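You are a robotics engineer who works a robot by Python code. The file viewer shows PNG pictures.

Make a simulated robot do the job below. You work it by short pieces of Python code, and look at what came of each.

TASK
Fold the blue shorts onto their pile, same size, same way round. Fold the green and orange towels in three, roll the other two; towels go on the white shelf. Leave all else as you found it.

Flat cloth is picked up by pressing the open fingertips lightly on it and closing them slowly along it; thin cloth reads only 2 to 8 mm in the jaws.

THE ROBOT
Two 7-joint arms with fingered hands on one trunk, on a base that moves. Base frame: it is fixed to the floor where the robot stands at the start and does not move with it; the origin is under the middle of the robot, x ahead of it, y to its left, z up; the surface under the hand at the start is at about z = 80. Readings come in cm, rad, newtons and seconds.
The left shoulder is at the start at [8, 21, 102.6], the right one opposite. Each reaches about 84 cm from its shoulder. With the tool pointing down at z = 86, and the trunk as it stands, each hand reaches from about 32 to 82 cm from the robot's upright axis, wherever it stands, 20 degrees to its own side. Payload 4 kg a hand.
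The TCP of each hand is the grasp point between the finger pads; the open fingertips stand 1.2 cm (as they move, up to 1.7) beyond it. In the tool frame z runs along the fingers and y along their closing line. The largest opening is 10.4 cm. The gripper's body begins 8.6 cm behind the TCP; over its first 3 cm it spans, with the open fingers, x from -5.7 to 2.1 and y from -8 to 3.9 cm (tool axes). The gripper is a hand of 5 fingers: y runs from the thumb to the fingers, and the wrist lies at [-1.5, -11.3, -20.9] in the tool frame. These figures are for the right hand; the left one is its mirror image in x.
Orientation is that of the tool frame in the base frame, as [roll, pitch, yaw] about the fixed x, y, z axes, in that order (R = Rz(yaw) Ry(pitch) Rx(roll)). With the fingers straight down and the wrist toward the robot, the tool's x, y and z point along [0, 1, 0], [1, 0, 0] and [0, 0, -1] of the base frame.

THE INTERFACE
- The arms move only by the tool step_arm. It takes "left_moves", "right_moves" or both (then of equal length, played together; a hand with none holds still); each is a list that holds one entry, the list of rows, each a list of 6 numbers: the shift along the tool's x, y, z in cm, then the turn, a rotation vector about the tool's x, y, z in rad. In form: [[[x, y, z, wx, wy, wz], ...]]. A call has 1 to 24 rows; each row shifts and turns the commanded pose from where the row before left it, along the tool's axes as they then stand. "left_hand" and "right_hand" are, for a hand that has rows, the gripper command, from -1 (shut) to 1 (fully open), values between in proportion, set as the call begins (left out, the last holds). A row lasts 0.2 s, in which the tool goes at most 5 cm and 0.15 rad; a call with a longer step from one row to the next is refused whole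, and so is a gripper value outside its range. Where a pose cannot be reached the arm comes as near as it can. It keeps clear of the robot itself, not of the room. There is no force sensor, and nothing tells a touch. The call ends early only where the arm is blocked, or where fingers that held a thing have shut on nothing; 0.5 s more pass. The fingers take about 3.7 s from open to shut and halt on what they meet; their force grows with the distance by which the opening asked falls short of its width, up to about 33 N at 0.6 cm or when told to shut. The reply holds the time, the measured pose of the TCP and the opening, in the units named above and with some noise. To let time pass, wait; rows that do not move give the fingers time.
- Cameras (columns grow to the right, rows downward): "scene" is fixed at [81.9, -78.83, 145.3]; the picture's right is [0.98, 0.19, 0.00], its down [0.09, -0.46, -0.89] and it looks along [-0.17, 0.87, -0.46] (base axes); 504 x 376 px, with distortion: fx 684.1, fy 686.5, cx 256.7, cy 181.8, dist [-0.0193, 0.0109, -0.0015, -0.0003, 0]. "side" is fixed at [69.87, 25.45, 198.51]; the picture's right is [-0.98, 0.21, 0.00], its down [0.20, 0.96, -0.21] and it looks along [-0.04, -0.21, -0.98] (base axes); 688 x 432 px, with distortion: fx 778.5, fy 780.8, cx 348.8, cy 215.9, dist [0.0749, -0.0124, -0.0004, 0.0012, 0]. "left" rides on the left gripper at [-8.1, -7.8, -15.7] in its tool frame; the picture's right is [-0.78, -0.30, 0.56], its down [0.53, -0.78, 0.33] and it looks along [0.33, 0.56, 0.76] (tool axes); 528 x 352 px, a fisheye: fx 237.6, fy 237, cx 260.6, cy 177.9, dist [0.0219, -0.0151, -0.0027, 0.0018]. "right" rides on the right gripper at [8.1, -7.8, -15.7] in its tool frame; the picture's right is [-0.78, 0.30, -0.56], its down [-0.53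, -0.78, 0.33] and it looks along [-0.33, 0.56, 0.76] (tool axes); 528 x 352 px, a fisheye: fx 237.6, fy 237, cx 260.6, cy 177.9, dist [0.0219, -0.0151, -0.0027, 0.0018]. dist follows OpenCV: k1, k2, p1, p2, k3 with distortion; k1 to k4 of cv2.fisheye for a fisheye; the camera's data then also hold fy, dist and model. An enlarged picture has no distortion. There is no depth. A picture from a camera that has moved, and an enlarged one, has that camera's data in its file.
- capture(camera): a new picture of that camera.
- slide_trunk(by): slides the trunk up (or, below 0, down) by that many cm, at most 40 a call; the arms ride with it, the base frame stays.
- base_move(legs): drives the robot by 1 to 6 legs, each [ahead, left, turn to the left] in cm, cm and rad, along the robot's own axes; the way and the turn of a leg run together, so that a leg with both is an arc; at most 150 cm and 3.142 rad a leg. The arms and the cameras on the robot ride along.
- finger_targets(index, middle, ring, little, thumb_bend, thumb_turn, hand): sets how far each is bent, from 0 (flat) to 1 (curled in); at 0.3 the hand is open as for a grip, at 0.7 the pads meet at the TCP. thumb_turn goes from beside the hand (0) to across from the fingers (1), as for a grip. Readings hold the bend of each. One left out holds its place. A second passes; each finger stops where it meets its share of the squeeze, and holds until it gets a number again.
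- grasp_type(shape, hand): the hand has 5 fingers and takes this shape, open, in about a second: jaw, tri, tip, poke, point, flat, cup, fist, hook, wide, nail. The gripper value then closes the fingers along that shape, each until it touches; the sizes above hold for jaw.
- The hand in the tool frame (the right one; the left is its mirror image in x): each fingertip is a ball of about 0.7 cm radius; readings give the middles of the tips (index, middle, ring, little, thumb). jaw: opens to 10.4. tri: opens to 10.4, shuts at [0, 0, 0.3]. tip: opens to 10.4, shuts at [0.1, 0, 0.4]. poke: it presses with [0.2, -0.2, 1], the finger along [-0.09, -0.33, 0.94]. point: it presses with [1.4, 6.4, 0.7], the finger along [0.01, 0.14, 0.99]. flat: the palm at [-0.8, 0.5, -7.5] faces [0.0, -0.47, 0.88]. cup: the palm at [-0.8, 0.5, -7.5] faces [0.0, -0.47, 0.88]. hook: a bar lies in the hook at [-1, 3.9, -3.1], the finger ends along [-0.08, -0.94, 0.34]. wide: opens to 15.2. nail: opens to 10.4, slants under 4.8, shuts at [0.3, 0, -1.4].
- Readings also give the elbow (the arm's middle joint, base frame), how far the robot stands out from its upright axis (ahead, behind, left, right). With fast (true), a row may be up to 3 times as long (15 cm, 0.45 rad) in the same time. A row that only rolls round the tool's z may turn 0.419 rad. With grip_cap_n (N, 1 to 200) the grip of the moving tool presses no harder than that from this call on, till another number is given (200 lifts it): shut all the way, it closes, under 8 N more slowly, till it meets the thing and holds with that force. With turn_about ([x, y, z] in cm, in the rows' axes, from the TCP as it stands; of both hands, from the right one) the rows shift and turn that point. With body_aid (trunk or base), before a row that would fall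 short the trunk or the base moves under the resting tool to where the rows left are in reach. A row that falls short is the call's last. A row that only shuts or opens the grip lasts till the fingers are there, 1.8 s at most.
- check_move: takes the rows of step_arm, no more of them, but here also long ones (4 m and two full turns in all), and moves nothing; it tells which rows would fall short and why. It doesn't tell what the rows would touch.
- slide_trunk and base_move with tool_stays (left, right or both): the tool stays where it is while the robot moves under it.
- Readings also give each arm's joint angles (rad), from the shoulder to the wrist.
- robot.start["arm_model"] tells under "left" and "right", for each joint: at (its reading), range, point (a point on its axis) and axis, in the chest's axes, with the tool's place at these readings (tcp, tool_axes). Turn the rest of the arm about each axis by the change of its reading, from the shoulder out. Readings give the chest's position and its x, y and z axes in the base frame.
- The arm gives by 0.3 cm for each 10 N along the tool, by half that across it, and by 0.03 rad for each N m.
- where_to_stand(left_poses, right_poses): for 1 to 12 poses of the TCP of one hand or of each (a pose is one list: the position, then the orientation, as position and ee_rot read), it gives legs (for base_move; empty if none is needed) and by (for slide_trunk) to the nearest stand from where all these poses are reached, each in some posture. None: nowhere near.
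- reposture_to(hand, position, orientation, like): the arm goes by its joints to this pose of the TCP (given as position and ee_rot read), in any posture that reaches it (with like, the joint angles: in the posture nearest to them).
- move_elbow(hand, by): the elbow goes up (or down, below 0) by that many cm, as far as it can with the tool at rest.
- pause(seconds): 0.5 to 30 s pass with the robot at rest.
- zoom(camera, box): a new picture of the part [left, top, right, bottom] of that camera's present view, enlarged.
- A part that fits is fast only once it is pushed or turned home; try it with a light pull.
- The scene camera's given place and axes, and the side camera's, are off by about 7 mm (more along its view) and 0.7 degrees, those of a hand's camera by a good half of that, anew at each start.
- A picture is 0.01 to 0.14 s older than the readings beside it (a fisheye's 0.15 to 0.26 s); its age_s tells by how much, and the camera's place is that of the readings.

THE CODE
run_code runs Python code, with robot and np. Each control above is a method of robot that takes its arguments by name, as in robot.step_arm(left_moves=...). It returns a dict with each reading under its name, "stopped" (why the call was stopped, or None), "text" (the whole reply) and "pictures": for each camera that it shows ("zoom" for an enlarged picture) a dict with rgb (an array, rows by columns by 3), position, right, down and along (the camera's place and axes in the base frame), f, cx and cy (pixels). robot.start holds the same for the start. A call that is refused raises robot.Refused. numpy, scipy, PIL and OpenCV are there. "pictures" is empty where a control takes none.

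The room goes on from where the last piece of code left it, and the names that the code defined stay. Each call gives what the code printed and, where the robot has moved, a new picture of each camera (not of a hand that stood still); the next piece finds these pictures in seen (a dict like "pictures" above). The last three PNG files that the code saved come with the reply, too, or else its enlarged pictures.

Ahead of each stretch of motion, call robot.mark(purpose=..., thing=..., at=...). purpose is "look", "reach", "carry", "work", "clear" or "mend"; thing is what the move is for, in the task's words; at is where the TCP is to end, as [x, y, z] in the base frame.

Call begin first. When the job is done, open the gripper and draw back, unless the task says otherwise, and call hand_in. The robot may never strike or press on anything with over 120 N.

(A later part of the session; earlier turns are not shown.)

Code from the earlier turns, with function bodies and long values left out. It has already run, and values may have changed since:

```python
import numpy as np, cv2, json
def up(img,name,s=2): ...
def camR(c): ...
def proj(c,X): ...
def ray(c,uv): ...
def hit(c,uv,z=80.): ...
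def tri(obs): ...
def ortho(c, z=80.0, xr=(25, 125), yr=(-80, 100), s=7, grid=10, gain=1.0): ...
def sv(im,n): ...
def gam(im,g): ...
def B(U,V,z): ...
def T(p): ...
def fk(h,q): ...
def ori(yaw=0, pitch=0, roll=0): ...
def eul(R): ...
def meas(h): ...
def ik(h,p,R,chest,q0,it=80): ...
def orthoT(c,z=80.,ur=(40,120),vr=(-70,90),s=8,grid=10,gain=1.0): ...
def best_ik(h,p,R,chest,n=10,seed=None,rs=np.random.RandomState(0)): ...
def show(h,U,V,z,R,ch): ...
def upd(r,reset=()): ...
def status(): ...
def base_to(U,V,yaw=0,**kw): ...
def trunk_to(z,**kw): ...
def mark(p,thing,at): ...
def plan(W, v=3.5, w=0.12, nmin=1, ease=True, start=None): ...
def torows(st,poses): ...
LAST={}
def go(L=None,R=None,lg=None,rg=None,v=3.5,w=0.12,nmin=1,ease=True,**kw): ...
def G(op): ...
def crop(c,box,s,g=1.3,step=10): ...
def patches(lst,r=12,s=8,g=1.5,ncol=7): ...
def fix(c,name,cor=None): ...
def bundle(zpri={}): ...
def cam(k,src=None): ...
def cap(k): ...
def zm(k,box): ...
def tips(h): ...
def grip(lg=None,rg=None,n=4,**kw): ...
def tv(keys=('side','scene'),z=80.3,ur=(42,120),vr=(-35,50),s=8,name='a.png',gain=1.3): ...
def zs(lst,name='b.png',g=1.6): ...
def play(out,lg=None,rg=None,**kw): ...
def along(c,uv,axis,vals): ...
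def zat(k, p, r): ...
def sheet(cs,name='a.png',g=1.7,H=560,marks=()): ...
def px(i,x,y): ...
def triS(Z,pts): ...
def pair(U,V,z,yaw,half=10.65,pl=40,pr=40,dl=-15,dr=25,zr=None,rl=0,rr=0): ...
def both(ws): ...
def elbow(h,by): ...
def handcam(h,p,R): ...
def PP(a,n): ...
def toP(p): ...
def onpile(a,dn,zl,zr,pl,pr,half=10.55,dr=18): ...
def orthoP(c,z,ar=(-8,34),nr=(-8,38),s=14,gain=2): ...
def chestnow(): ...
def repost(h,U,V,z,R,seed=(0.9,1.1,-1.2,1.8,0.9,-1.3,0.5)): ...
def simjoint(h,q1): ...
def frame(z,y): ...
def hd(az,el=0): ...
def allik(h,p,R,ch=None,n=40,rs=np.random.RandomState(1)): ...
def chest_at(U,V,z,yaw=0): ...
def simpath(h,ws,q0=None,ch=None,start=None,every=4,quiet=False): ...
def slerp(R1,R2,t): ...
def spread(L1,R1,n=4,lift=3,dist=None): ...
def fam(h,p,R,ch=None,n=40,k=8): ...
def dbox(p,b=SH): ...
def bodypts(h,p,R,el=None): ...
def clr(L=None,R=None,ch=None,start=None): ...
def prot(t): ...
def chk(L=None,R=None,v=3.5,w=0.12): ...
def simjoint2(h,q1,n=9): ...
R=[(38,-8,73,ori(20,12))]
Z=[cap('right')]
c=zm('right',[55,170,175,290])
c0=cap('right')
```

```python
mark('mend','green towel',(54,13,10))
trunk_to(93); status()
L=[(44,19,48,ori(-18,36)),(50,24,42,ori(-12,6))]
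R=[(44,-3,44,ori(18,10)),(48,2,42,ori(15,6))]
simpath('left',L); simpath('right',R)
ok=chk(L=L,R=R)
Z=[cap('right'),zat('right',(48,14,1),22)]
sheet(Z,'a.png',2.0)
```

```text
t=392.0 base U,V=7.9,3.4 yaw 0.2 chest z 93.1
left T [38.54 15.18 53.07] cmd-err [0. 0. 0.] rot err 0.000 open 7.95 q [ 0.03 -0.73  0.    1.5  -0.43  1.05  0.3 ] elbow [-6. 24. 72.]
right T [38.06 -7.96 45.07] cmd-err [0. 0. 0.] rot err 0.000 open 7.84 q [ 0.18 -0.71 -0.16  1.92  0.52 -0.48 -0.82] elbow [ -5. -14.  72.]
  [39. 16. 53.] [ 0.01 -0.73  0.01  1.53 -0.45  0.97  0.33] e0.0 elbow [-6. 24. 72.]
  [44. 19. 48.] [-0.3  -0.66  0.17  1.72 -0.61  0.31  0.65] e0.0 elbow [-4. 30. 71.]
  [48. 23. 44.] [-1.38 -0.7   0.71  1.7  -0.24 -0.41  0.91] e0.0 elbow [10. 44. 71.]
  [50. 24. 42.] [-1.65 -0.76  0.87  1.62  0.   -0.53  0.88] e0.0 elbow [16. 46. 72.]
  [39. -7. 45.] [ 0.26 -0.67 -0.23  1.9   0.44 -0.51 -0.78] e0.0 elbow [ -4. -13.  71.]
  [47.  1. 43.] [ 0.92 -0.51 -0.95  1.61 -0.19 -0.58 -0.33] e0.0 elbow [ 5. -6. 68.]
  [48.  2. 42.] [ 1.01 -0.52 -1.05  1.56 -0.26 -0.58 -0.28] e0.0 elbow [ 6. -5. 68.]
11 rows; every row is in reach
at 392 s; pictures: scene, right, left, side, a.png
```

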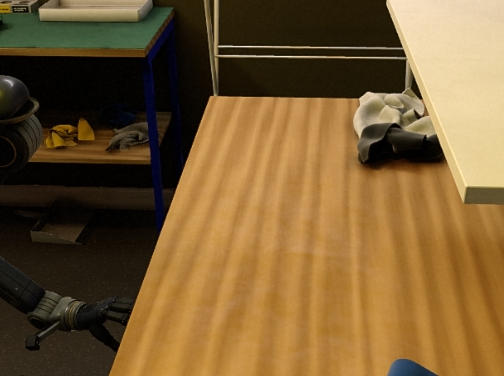

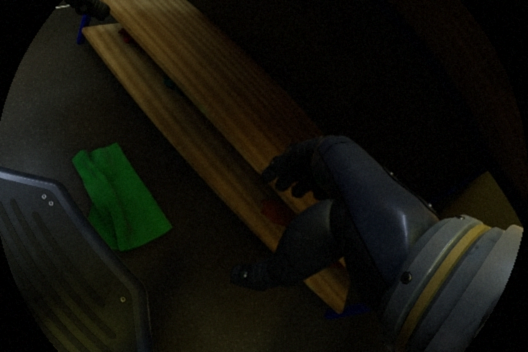

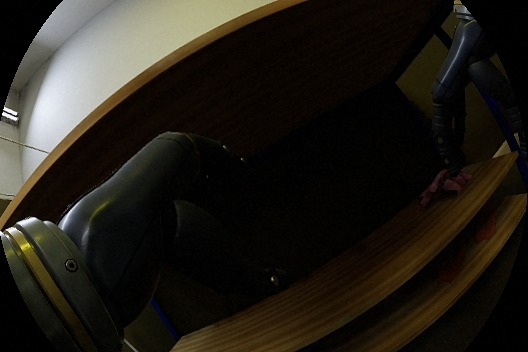

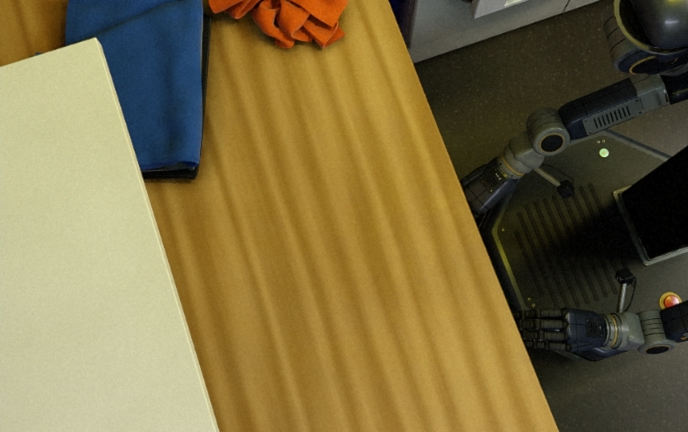

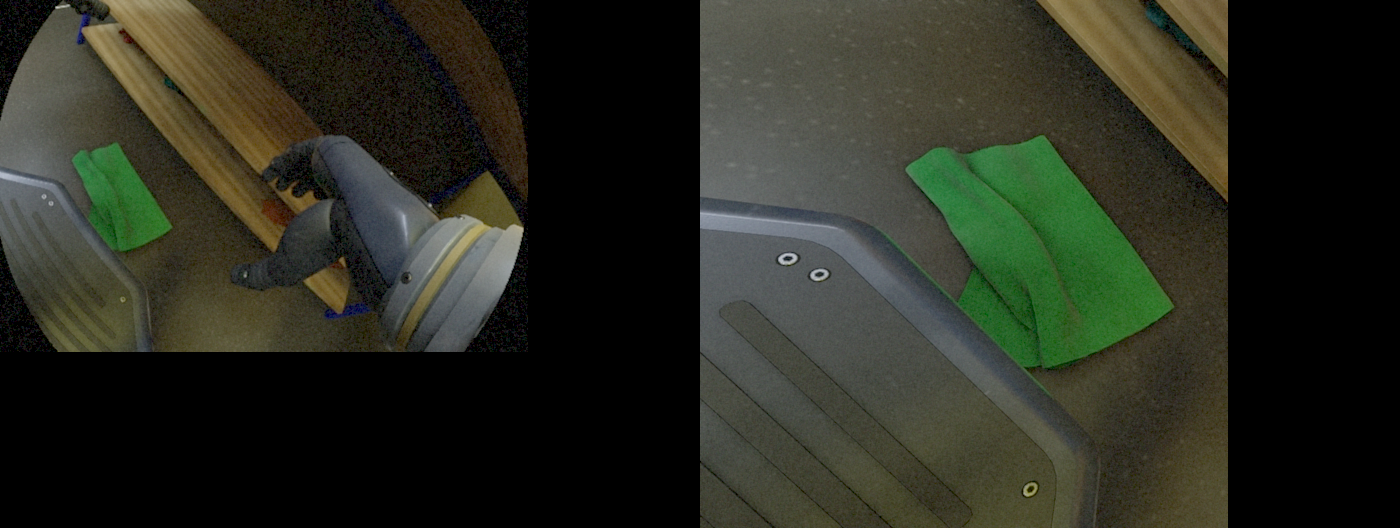

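```python
base_to(3.5,13,0); status()
L=[(42,25,48,ori(-18,36)),(50,25.5,42,ori(-12,6))]
R=[(42,1.5,44,ori(18,10)),(48,1.5,42,ori(15,6))]
simpath('left',L); simpath('right',R)
if chk(L=L,R=R):
    go(L=L,R=R,lg=G(4.3),rg=G(4.3)); status()
    Z=[zat('left',(48,14,1),22),zat('right',(48,14,1),22),cap('left'),cap('right')]
    sheet(Z,'a.png',2.0)
```

```text
t=393.5 base U,V=3.6,13.1 yaw 0.4 chest z 93.1
left T [34.08 24.64 53.01] cmd-err [0. 0. 0.] rot err 0.000 open 7.95 q [ 0.03 -0.73  0.    1.5  -0.43  1.05  0.3 ] elbow [-10.  34.  72.]
right T [33.51  1.45 45.02] cmd-err [0. 0. 0.] rot err 0.000 open 7.84 q [ 0.18 -0.71 -0.16  1.92  0.52 -0.48 -0.82] elbow [-9. -5. 72.]
  [35. 25. 53.] [ 0.02 -0.72  0.    1.53 -0.45  0.96  0.33] e0.0 elbow [-10.  34.  72.]
  [41. 25. 48.] [-0.25 -0.57  0.06  1.7  -0.61  0.22  0.6 ] e0.0 elbow [-6. 38. 69.]
  [48. 25. 44.] [-1.28 -0.34  0.79  1.61 -0.11 -0.52  0.47] e0.0 elbow [ 6. 45. 65.]
  [50. 26. 42.] [-1.46 -0.16  1.13  1.5   0.03 -0.69  0.17] e0.0 elbow [ 9. 39. 64.]
  [35.  1. 45.] [ 0.23 -0.65 -0.19  1.9   0.47 -0.52 -0.79] e0.0 elbow [-8. -4. 70.]
  [47.  2. 43.] [ 0.5  -0.21 -0.55  1.61  0.13 -0.69 -0.35] e0.0 elbow [ 4. -5. 64.]
  [48.  1. 42.] [ 0.51 -0.15 -0.59  1.56  0.1  -0.7  -0.26] e0.0 elbow [ 5. -6. 64.]
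11 rows; every row is in reach
t=397.0 base U,V=3.6,13.1 yaw 0.4 chest z 93.0
left T [50.   25.49 42.01] cmd-err [-0.   -0.01  0.01] rot err 0.003 open 4.23 q [-1.3  -0.13  1.    1.52  0.04 -0.7   0.12] elbow [ 8. 39. 64.]
right T [47.98  1.48 41.94] cmd-err [-0.02 -0.02 -0.06] rot err 0.003 open 4.2 q [ 0.45 -0.15 -0.54  1.57  0.1  -0.7  -0.26] elbow [ 5. -6. 64.]
at 397 s; pictures: scene, right, left, side, a.png
```

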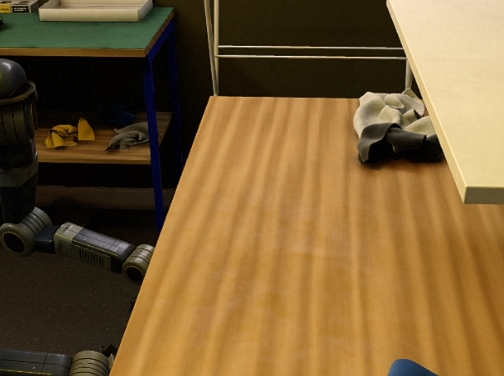

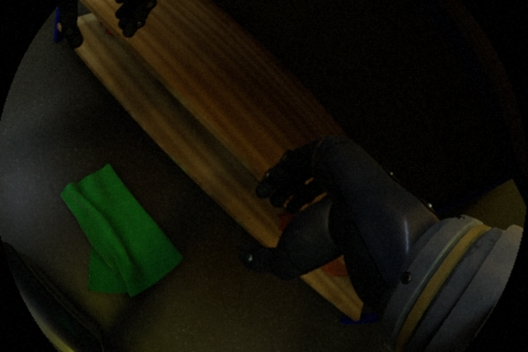

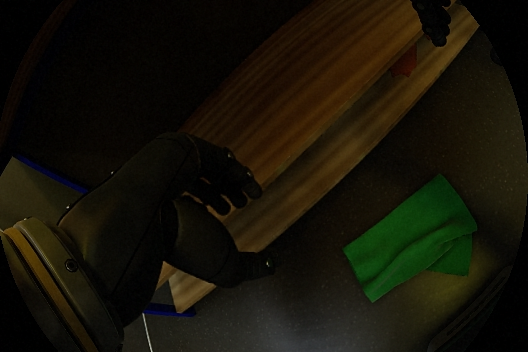

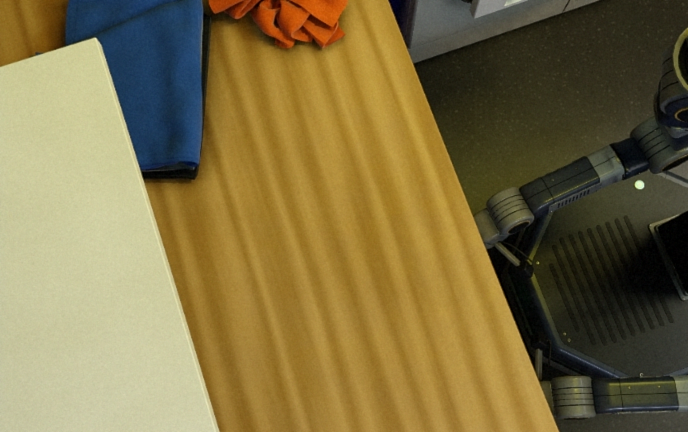

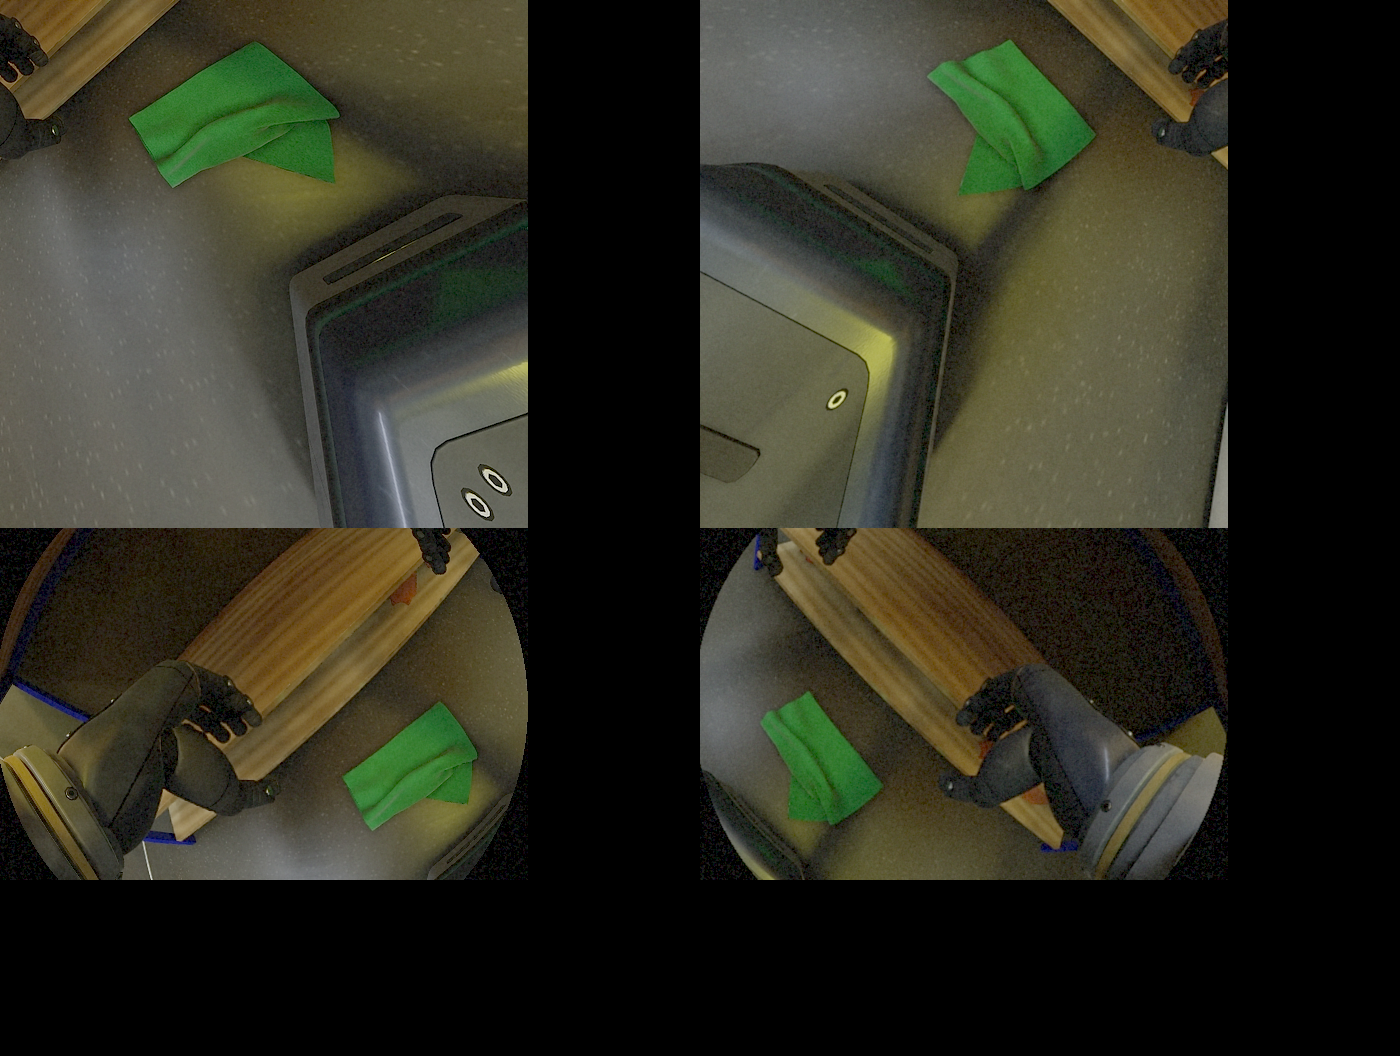

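```python
for nm,a,b in (('FL',(130,119),(1010,40)),('FR',(254,42),(1096,134)),('NL',(173,187),(928,76)),('NR',(340,117),(1027,190)),('tip',(335,182),(959,195))):
    print(nm,triS(Z,{0:a,1:b}))
trunk_to(64); status()
Z=[cap('left'),cap('right'),zat('left',(54,26,1),9),zat('right',(52,1,1),9)]
sheet(Z,'a.png',2.2)
```

```text
FL (array([55.9, 26.5,  4.9]), [0.13, 0.13])
FR (array([53.2, -1. ,  4. ]), [0.18, 0.18])
NL (array([42.3, 28.1,  4.6]), [0.06, 0.06])
NR (array([38.3,  2.3,  4.5]), [0.21, 0.21])
tip (array([33.1,  9.7,  3.6]), [0.09, 0.09])
t=401.0 base U,V=3.6,13.1 yaw 0.4 chest z 64.0
left T [49.94 25.49 12.99] cmd-err [0. 0. 0.] rot err 0.000 open 4.23 q [-1.32 -0.14  1.01  1.52  0.04 -0.7   0.12] elbow [ 8. 39. 34.]
right T [48.03  1.5  12.96] cmd-err [0. 0. 0.] rot err 0.000 open 4.2 q [ 0.49 -0.15 -0.57  1.57  0.1  -0.7  -0.26] elbow [ 5. -6. 35.]
at 401 s; pictures: scene, right, left, side, a.png
```

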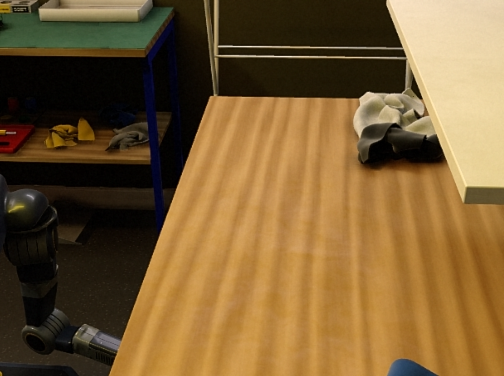

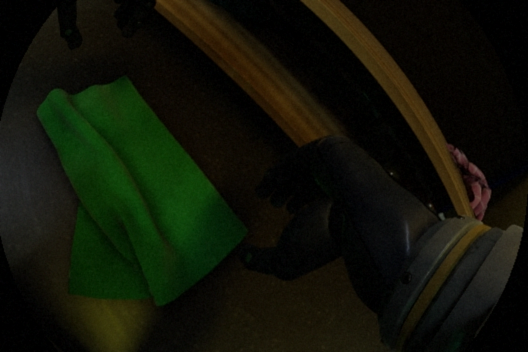

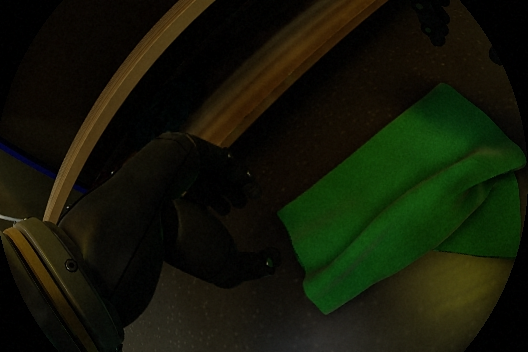

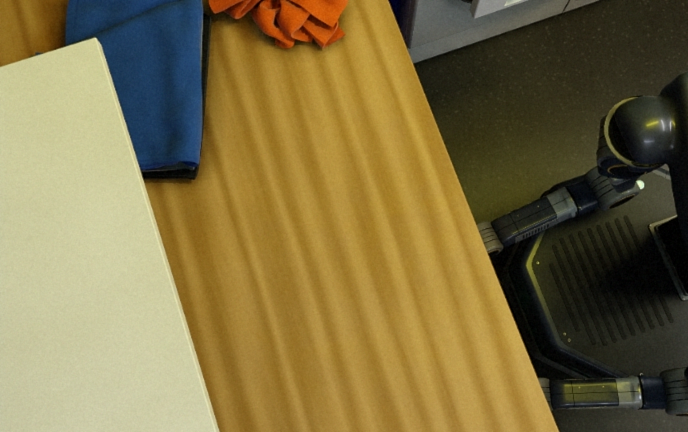

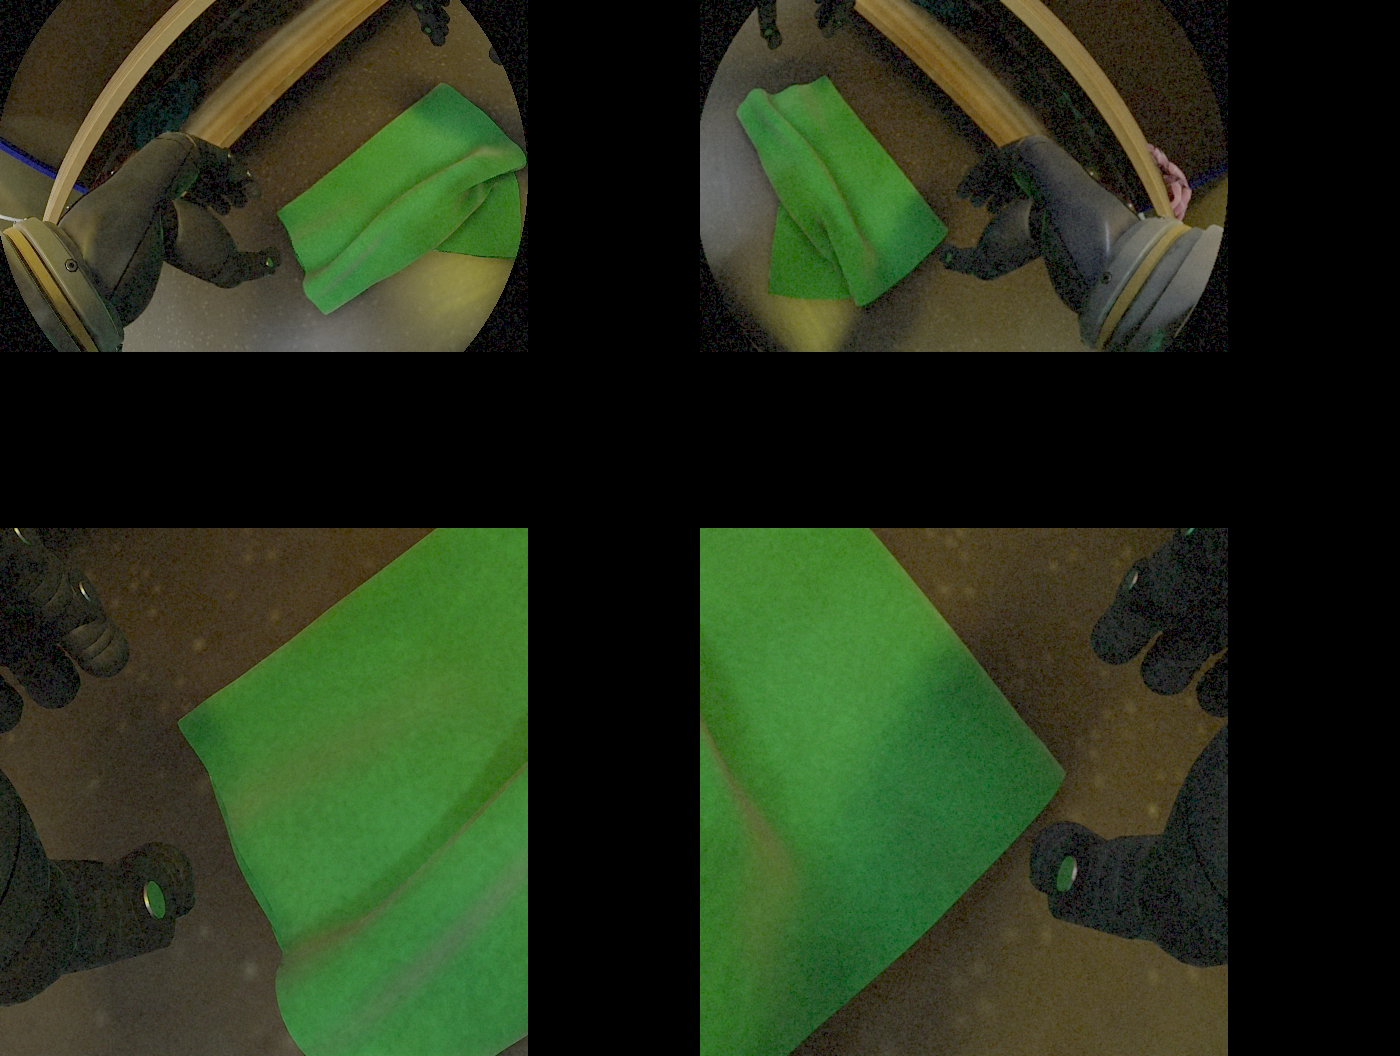

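```python
Z2=[zat('left',(53,-1,1),6),zat('right',(56,27,1),6),Z[2],Z[3]]
sheet(Z2,'a.png',2.4)
for z in (0.8,1.5,2.5):
    print(z,'FL by left',T(hit(Z[2],px(2,178,720),z)).round(1),'FL by right',T(hit(Z[1],px(1,826,76),z)).round(1),'| FR by right',T(hit(Z[3],px(3,1065,773),z)).round(1),'FR by left',T(hit(Z[0],px(0,442,83),z)).round(1))
ims=[orthoT(c,1.3,(30,62),(-6,34),s=16,grid=5,gain=3.2) for c in Z[:2]]
sv(np.hstack(ims),'b.png')
```

```text
0.8 FL by left [57.9 27.3  0.8] FL by right [58.  28.3  0.8] | FR by right [54.3 -1.8  0.8] FR by left [54.  -2.7  0.8]
1.5 FL by left [57.4 27.1  1.5] FL by right [57.5 27.7  1.5] | FR by right [53.9 -1.6  1.5] FR by left [53.6 -2.2  1.5]
2.5 FL by left [56.7 26.8  2.5] FL by right [56.7 27.   2.5] | FR by right [53.2 -1.3  2.5] FR by left [53.  -1.3  2.5]
at 401 s; pictures: a.png, b.png
```

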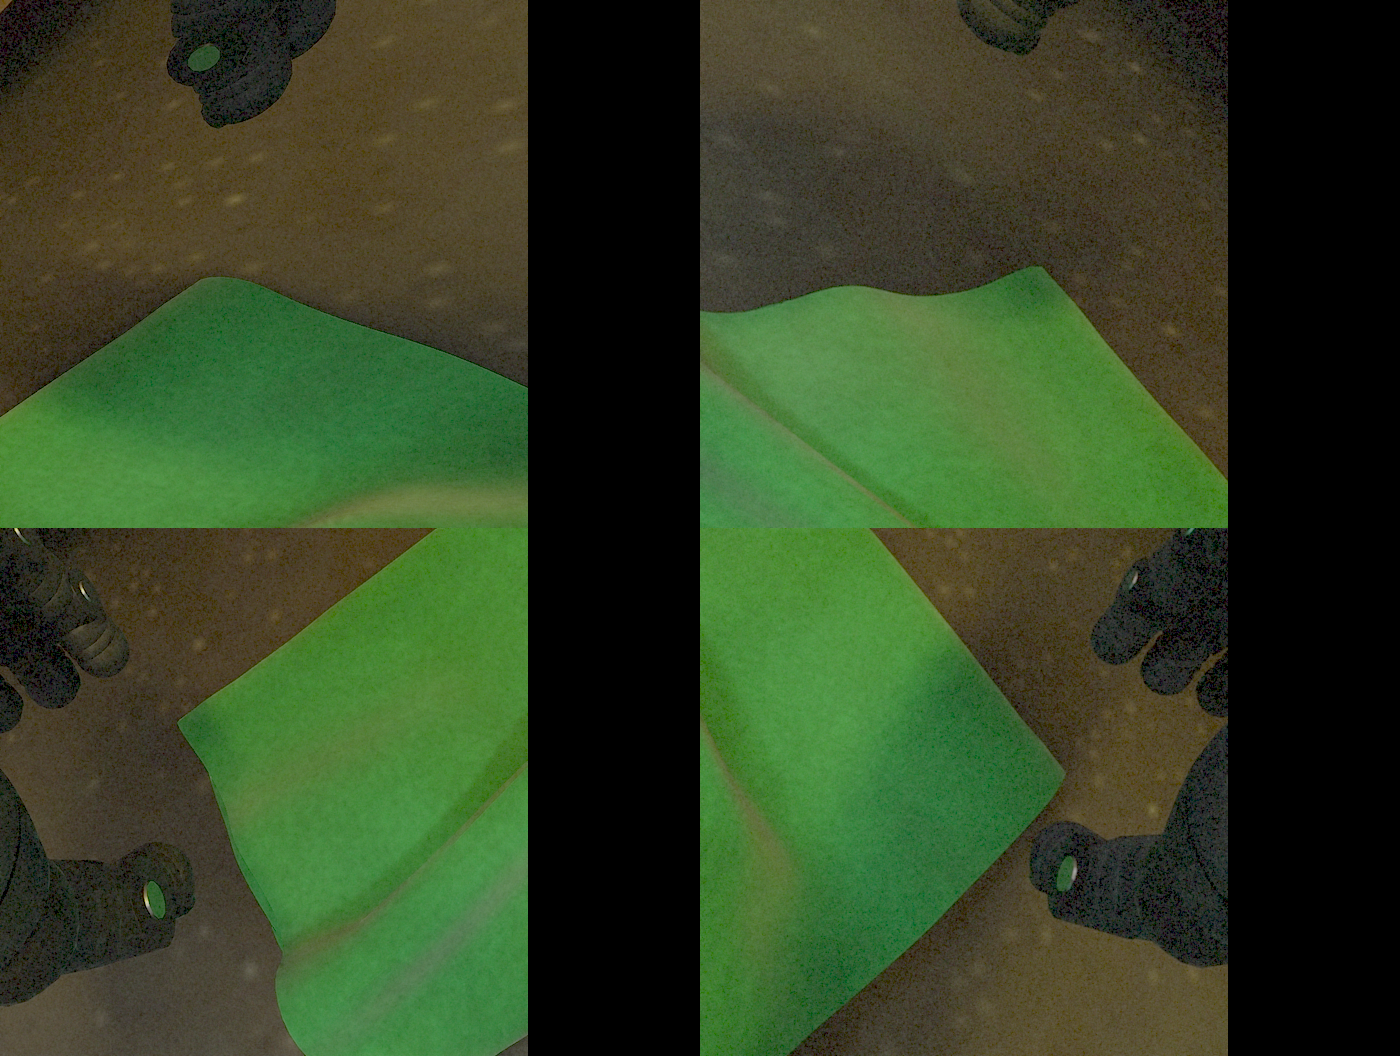

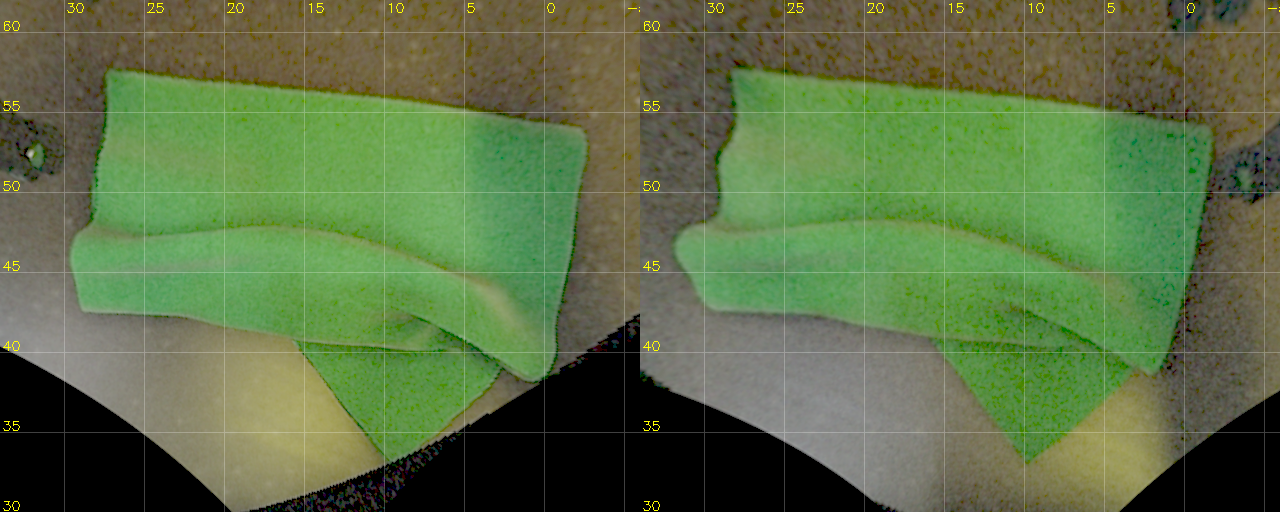

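```python
L=[(54.2,23.8,6,ori(-14,-6)),(54.6,23.6,2.6,ori(-14,-9))]
R=[(51.6,2.0,6,ori(6,-6)),(52.0,2.0,2.6,ori(5,-9))]
if chk(L=L,R=R):
    go(L=L,R=R,lg=G(5.5),rg=G(5.5),v=2.5); status(); print(tips('left'),tips('right'))
    Z=[zat('left',(54.6,23.6,1),8),zat('right',(52,2,1),8),zat('right',(54.6,23.6,1),8),zat('left',(52,2,1),8)]
    sheet(Z,'a.png',2.4)
```

```text
5 rows; every row is in reach
t=403.1 base U,V=3.6,13.1 yaw 0.4 chest z 64.0
left T [54.62 23.63  2.62] cmd-err [0.02 0.03 0.02] rot err 0.005 open 5.38 q [-0.75  0.48  1.09  0.82 -0.24 -0.65 -0.47] elbow [20. 24. 37.]
right T [51.95  1.92  2.61] cmd-err [-0.05 -0.08  0.01] rot err 0.004 open 5.43 q [ 0.26  0.28 -0.72  0.96  0.   -0.71  0.39] elbow [ 18. -11.  35.]
[[57.64 22.22  1.76]
 [58.18 23.88  1.73]
 [58.6  25.53  2.01]
 [59.38 26.79  3.2 ]
 [51.22 24.47  2.85]] [[55.14  2.85  1.76]
 [55.44  1.09  1.59]
 [55.65 -0.58  2.08]
 [56.17 -2.01  3.14]
 [48.48  1.63  2.9 ]]
at 403 s; pictures: scene, right, left, side, a.png
```

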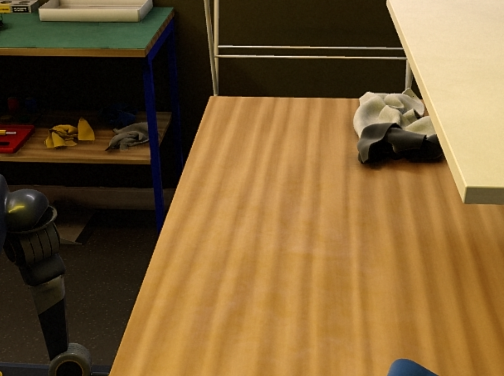

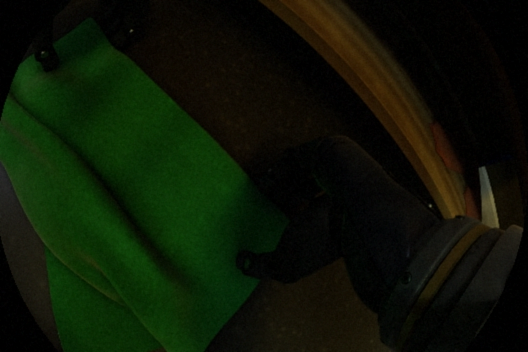

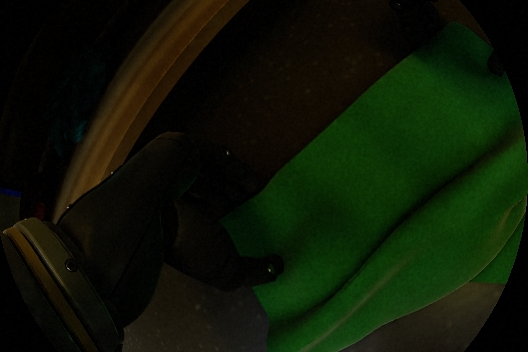

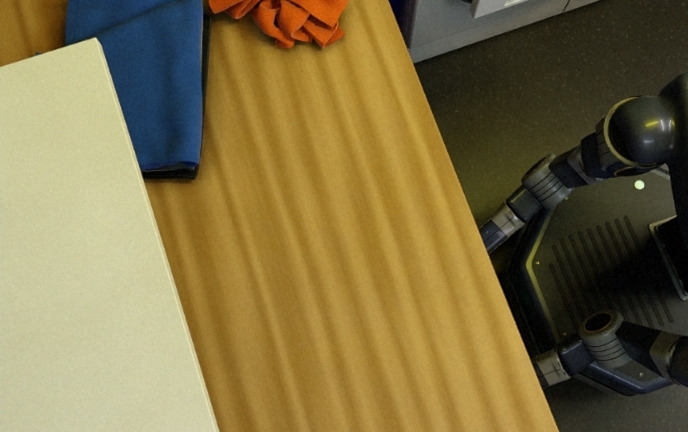

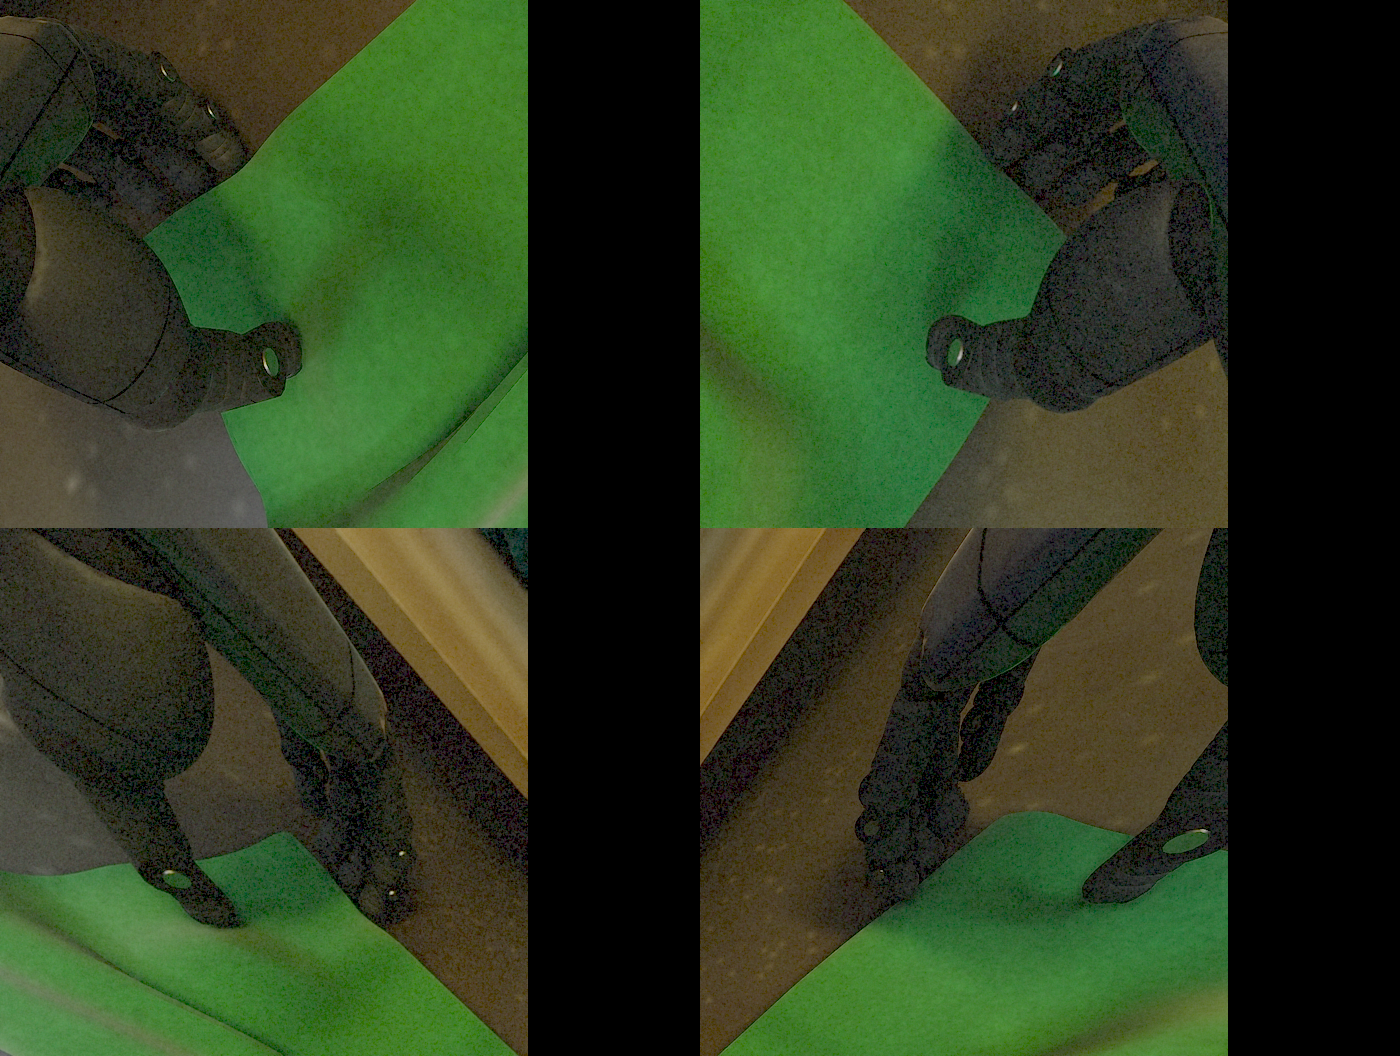

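```python
go(L=[(54.9,23.5,1.45,ori(-14,-9))],R=[(52.1,2.0,1.45,ori(5,-9))],v=1.0); status(); print(tips('left')[:,2],tips('right')[:,2])
eL=T(meas('left')[0])[2]-1.45; eR=T(meas('right')[0])[2]-1.45
if min(eL,eR)>0.12:
    grip(lg=-1,rg=-1,n=3,grip_cap_n=22); status(); print(tips('left'),tips('right'))
Z=[zat('left',(54.6,23.6,1),8),zat('right',(52,2,1),8),zat('right',(54.6,23.6,1),8),zat('left',(52,2,1),8)]
sheet(Z,'a.png',2.4)
```

```text
t=404.1 base U,V=3.6,13.1 yaw 0.4 chest z 64.0
left T [55.11 23.51  1.8 ] cmd-err [0.21 0.01 0.35] rot err 0.009 open 5.38 q [-0.7   0.5   1.08  0.75 -0.25 -0.6  -0.49] elbow [21. 24. 37.]
right T [52.21  2.03  1.67] cmd-err [0.11 0.03 0.22] rot err 0.008 open 5.38 q [ 0.24  0.3  -0.72  0.9   0.   -0.67  0.42] elbow [ 18. -11.  35.]
[0.91 0.93 1.21 2.4  2.12] [0.8  0.76 1.16 2.22 1.94]
t=407.7 base U,V=3.6,13.1 yaw 0.4 chest z 64.0
left T [55.08 23.57  1.72] cmd-err [0.18 0.07 0.27] rot err 0.010 open 0.67 q [-0.7   0.5   1.08  0.75 -0.26 -0.6  -0.48] elbow [21. 24. 37.]
right T [52.05  2.09  1.53] cmd-err [-0.05  0.09  0.08] rot err 0.006 open 0.0 q [ 0.23  0.3  -0.72  0.9   0.01 -0.67  0.42] elbow [ 18. -11.  35.]
[[56.53 22.64  1.18]
 [55.95 24.23  1.11]
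 [56.47 26.1   1.58]
 [57.16 27.5   2.88]
 [54.31 23.48  1.63]] [[52.4   2.65  1.  ]
 [52.39  0.75  0.91]
 [52.29 -0.71  1.45]
 [52.78 -2.17  2.69]
 [50.38  1.87  1.38]]
at 408 s; pictures: scene, right, left, side, a.png
```

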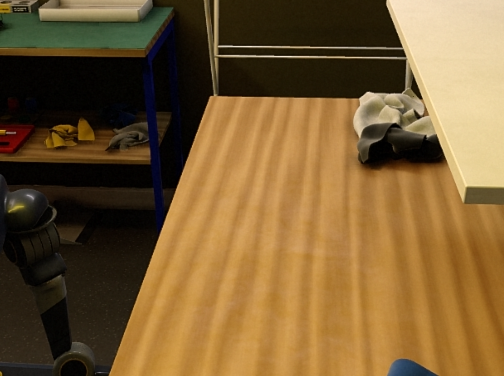

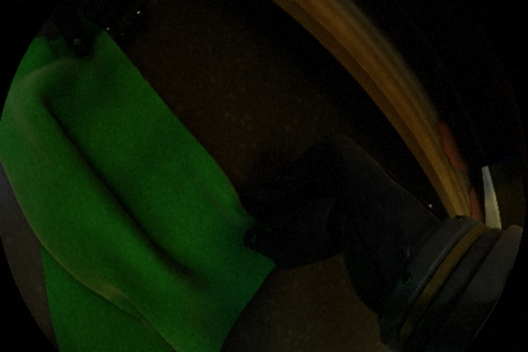

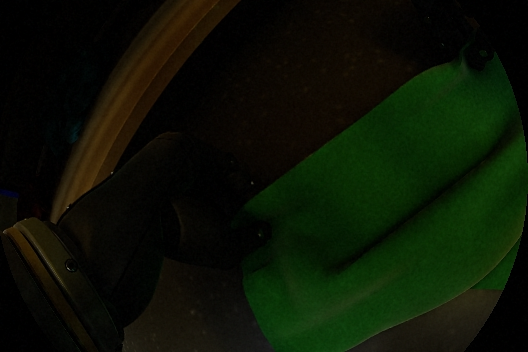

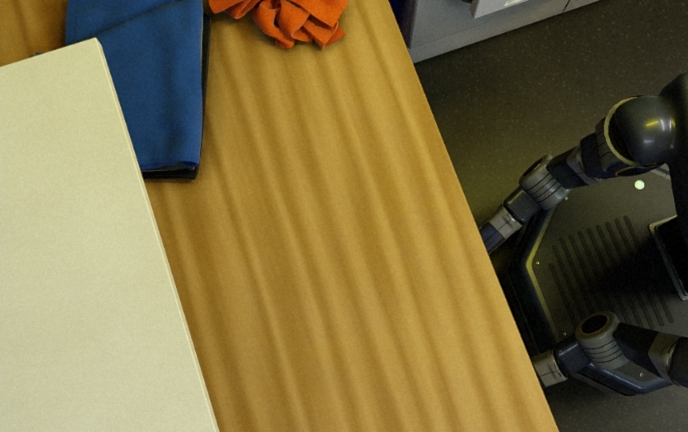

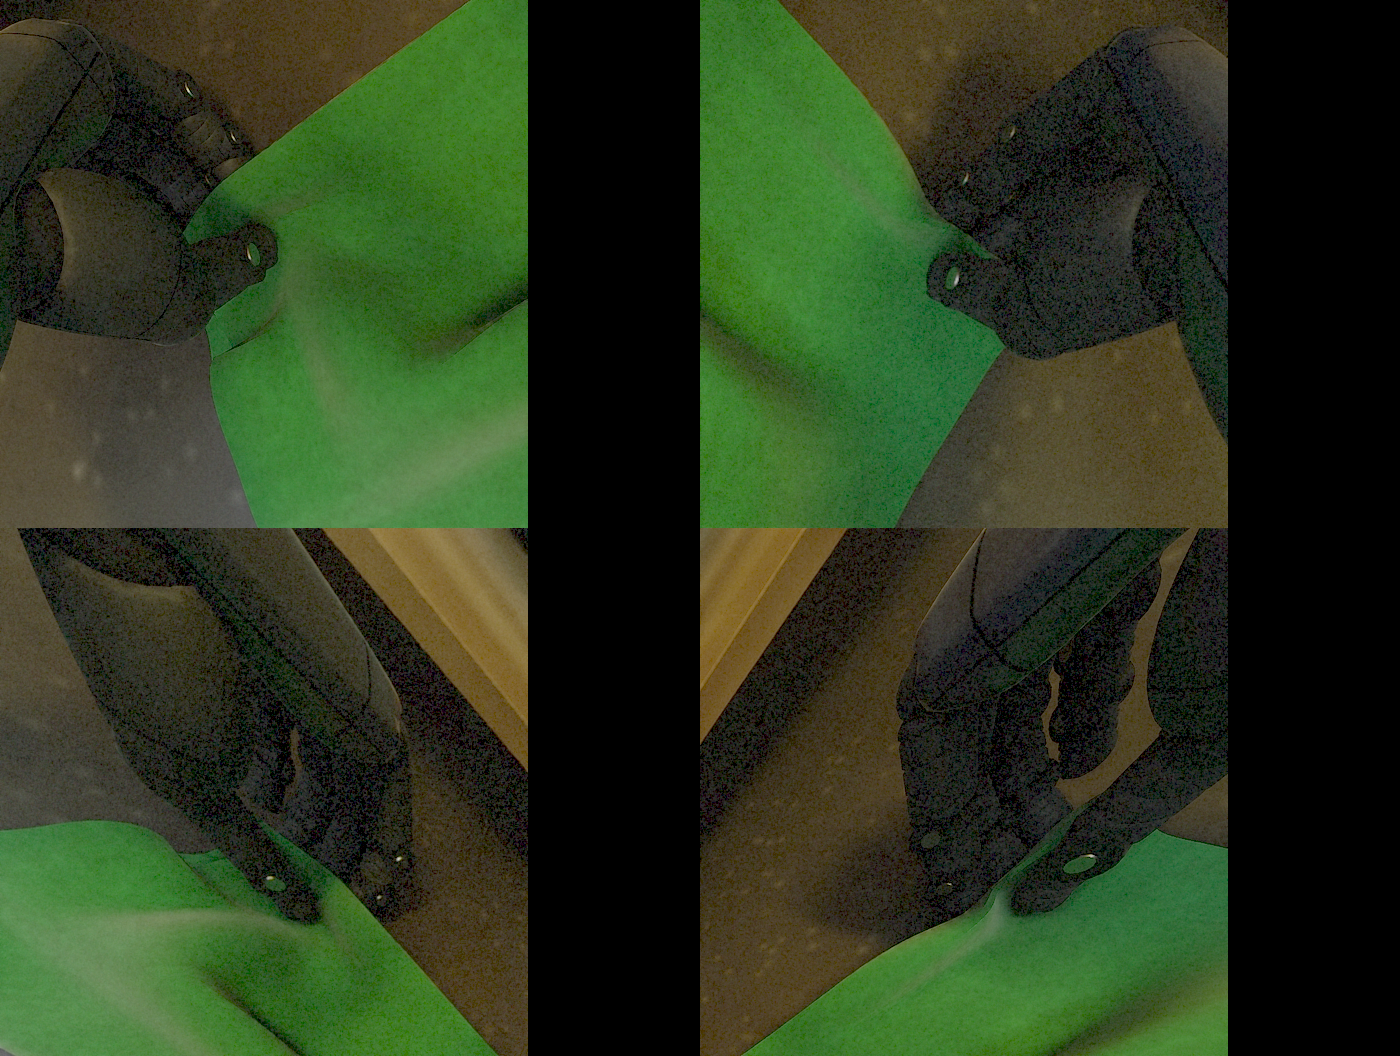

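```python
L=[(53.5,23.6,7,ori(-14,-5)),(47,23.7,17,ori(-16,6)),(42,23.8,22,ori(-18,12))]
R=[(51,2.1,7,ori(6,-5)),(46,2.2,17,ori(12,6)),(42,2.3,22,ori(18,12))]
simpath('left',L); simpath('right',R)
if chk(L=L,R=R):
    mark('mend','green towel',(42,13,52))
    go(L=L,R=R,v=3); trunk_to(94); status()
    Z=[cap('left'),cap('right'),zat('side',(42,13,45),25)]
    sheet(Z,'a.png',2.2)
```

```text
[55. 24.  3.] [-0.75  0.47  1.09  0.83 -0.21 -0.64 -0.49] e0.0 elbow [19. 24. 37.]
  [49. 24. 14.] [-1.4  -0.07  1.13  1.54  0.06 -0.82 -0.  ] e0.0 elbow [ 9. 36. 34.]
  [42. 24. 22.] [-1.27 -0.54  0.64  1.99 -0.1  -0.76  0.56] e0.0 elbow [ 5. 50. 39.]
  [52.  2.  3.] [ 0.26  0.27 -0.71  0.97 -0.02 -0.7   0.4 ] e0.0 elbow [ 17. -11.  35.]
  [48.  2. 14.] [ 0.47 -0.1  -0.65  1.58 -0.07 -0.82  0.02] e0.0 elbow [ 7. -7. 34.]
  [42.  2. 22.] [ 0.39 -0.43 -0.42  1.99  0.17 -0.79 -0.46] e0.0 elbow [-2. -3. 38.]
9 rows; every row is in reach
t=414.6 base U,V=3.6,13.1 yaw 0.4 chest z 94.0
left T [42.05 23.75 51.9 ] cmd-err [0. 0. 0.] rot err 0.000 open 0.56 q [-1.26 -0.53  0.62  1.99 -0.12 -0.78  0.57] elbow [ 5. 50. 69.]
right T [41.99  2.22 51.94] cmd-err [0. 0. 0.] rot err 0.000 open 0.0 q [ 0.38 -0.44 -0.4   2.    0.18 -0.79 -0.46] elbow [-2. -3. 68.]
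at 415 s; pictures: scene, right, left, side, a.png
```

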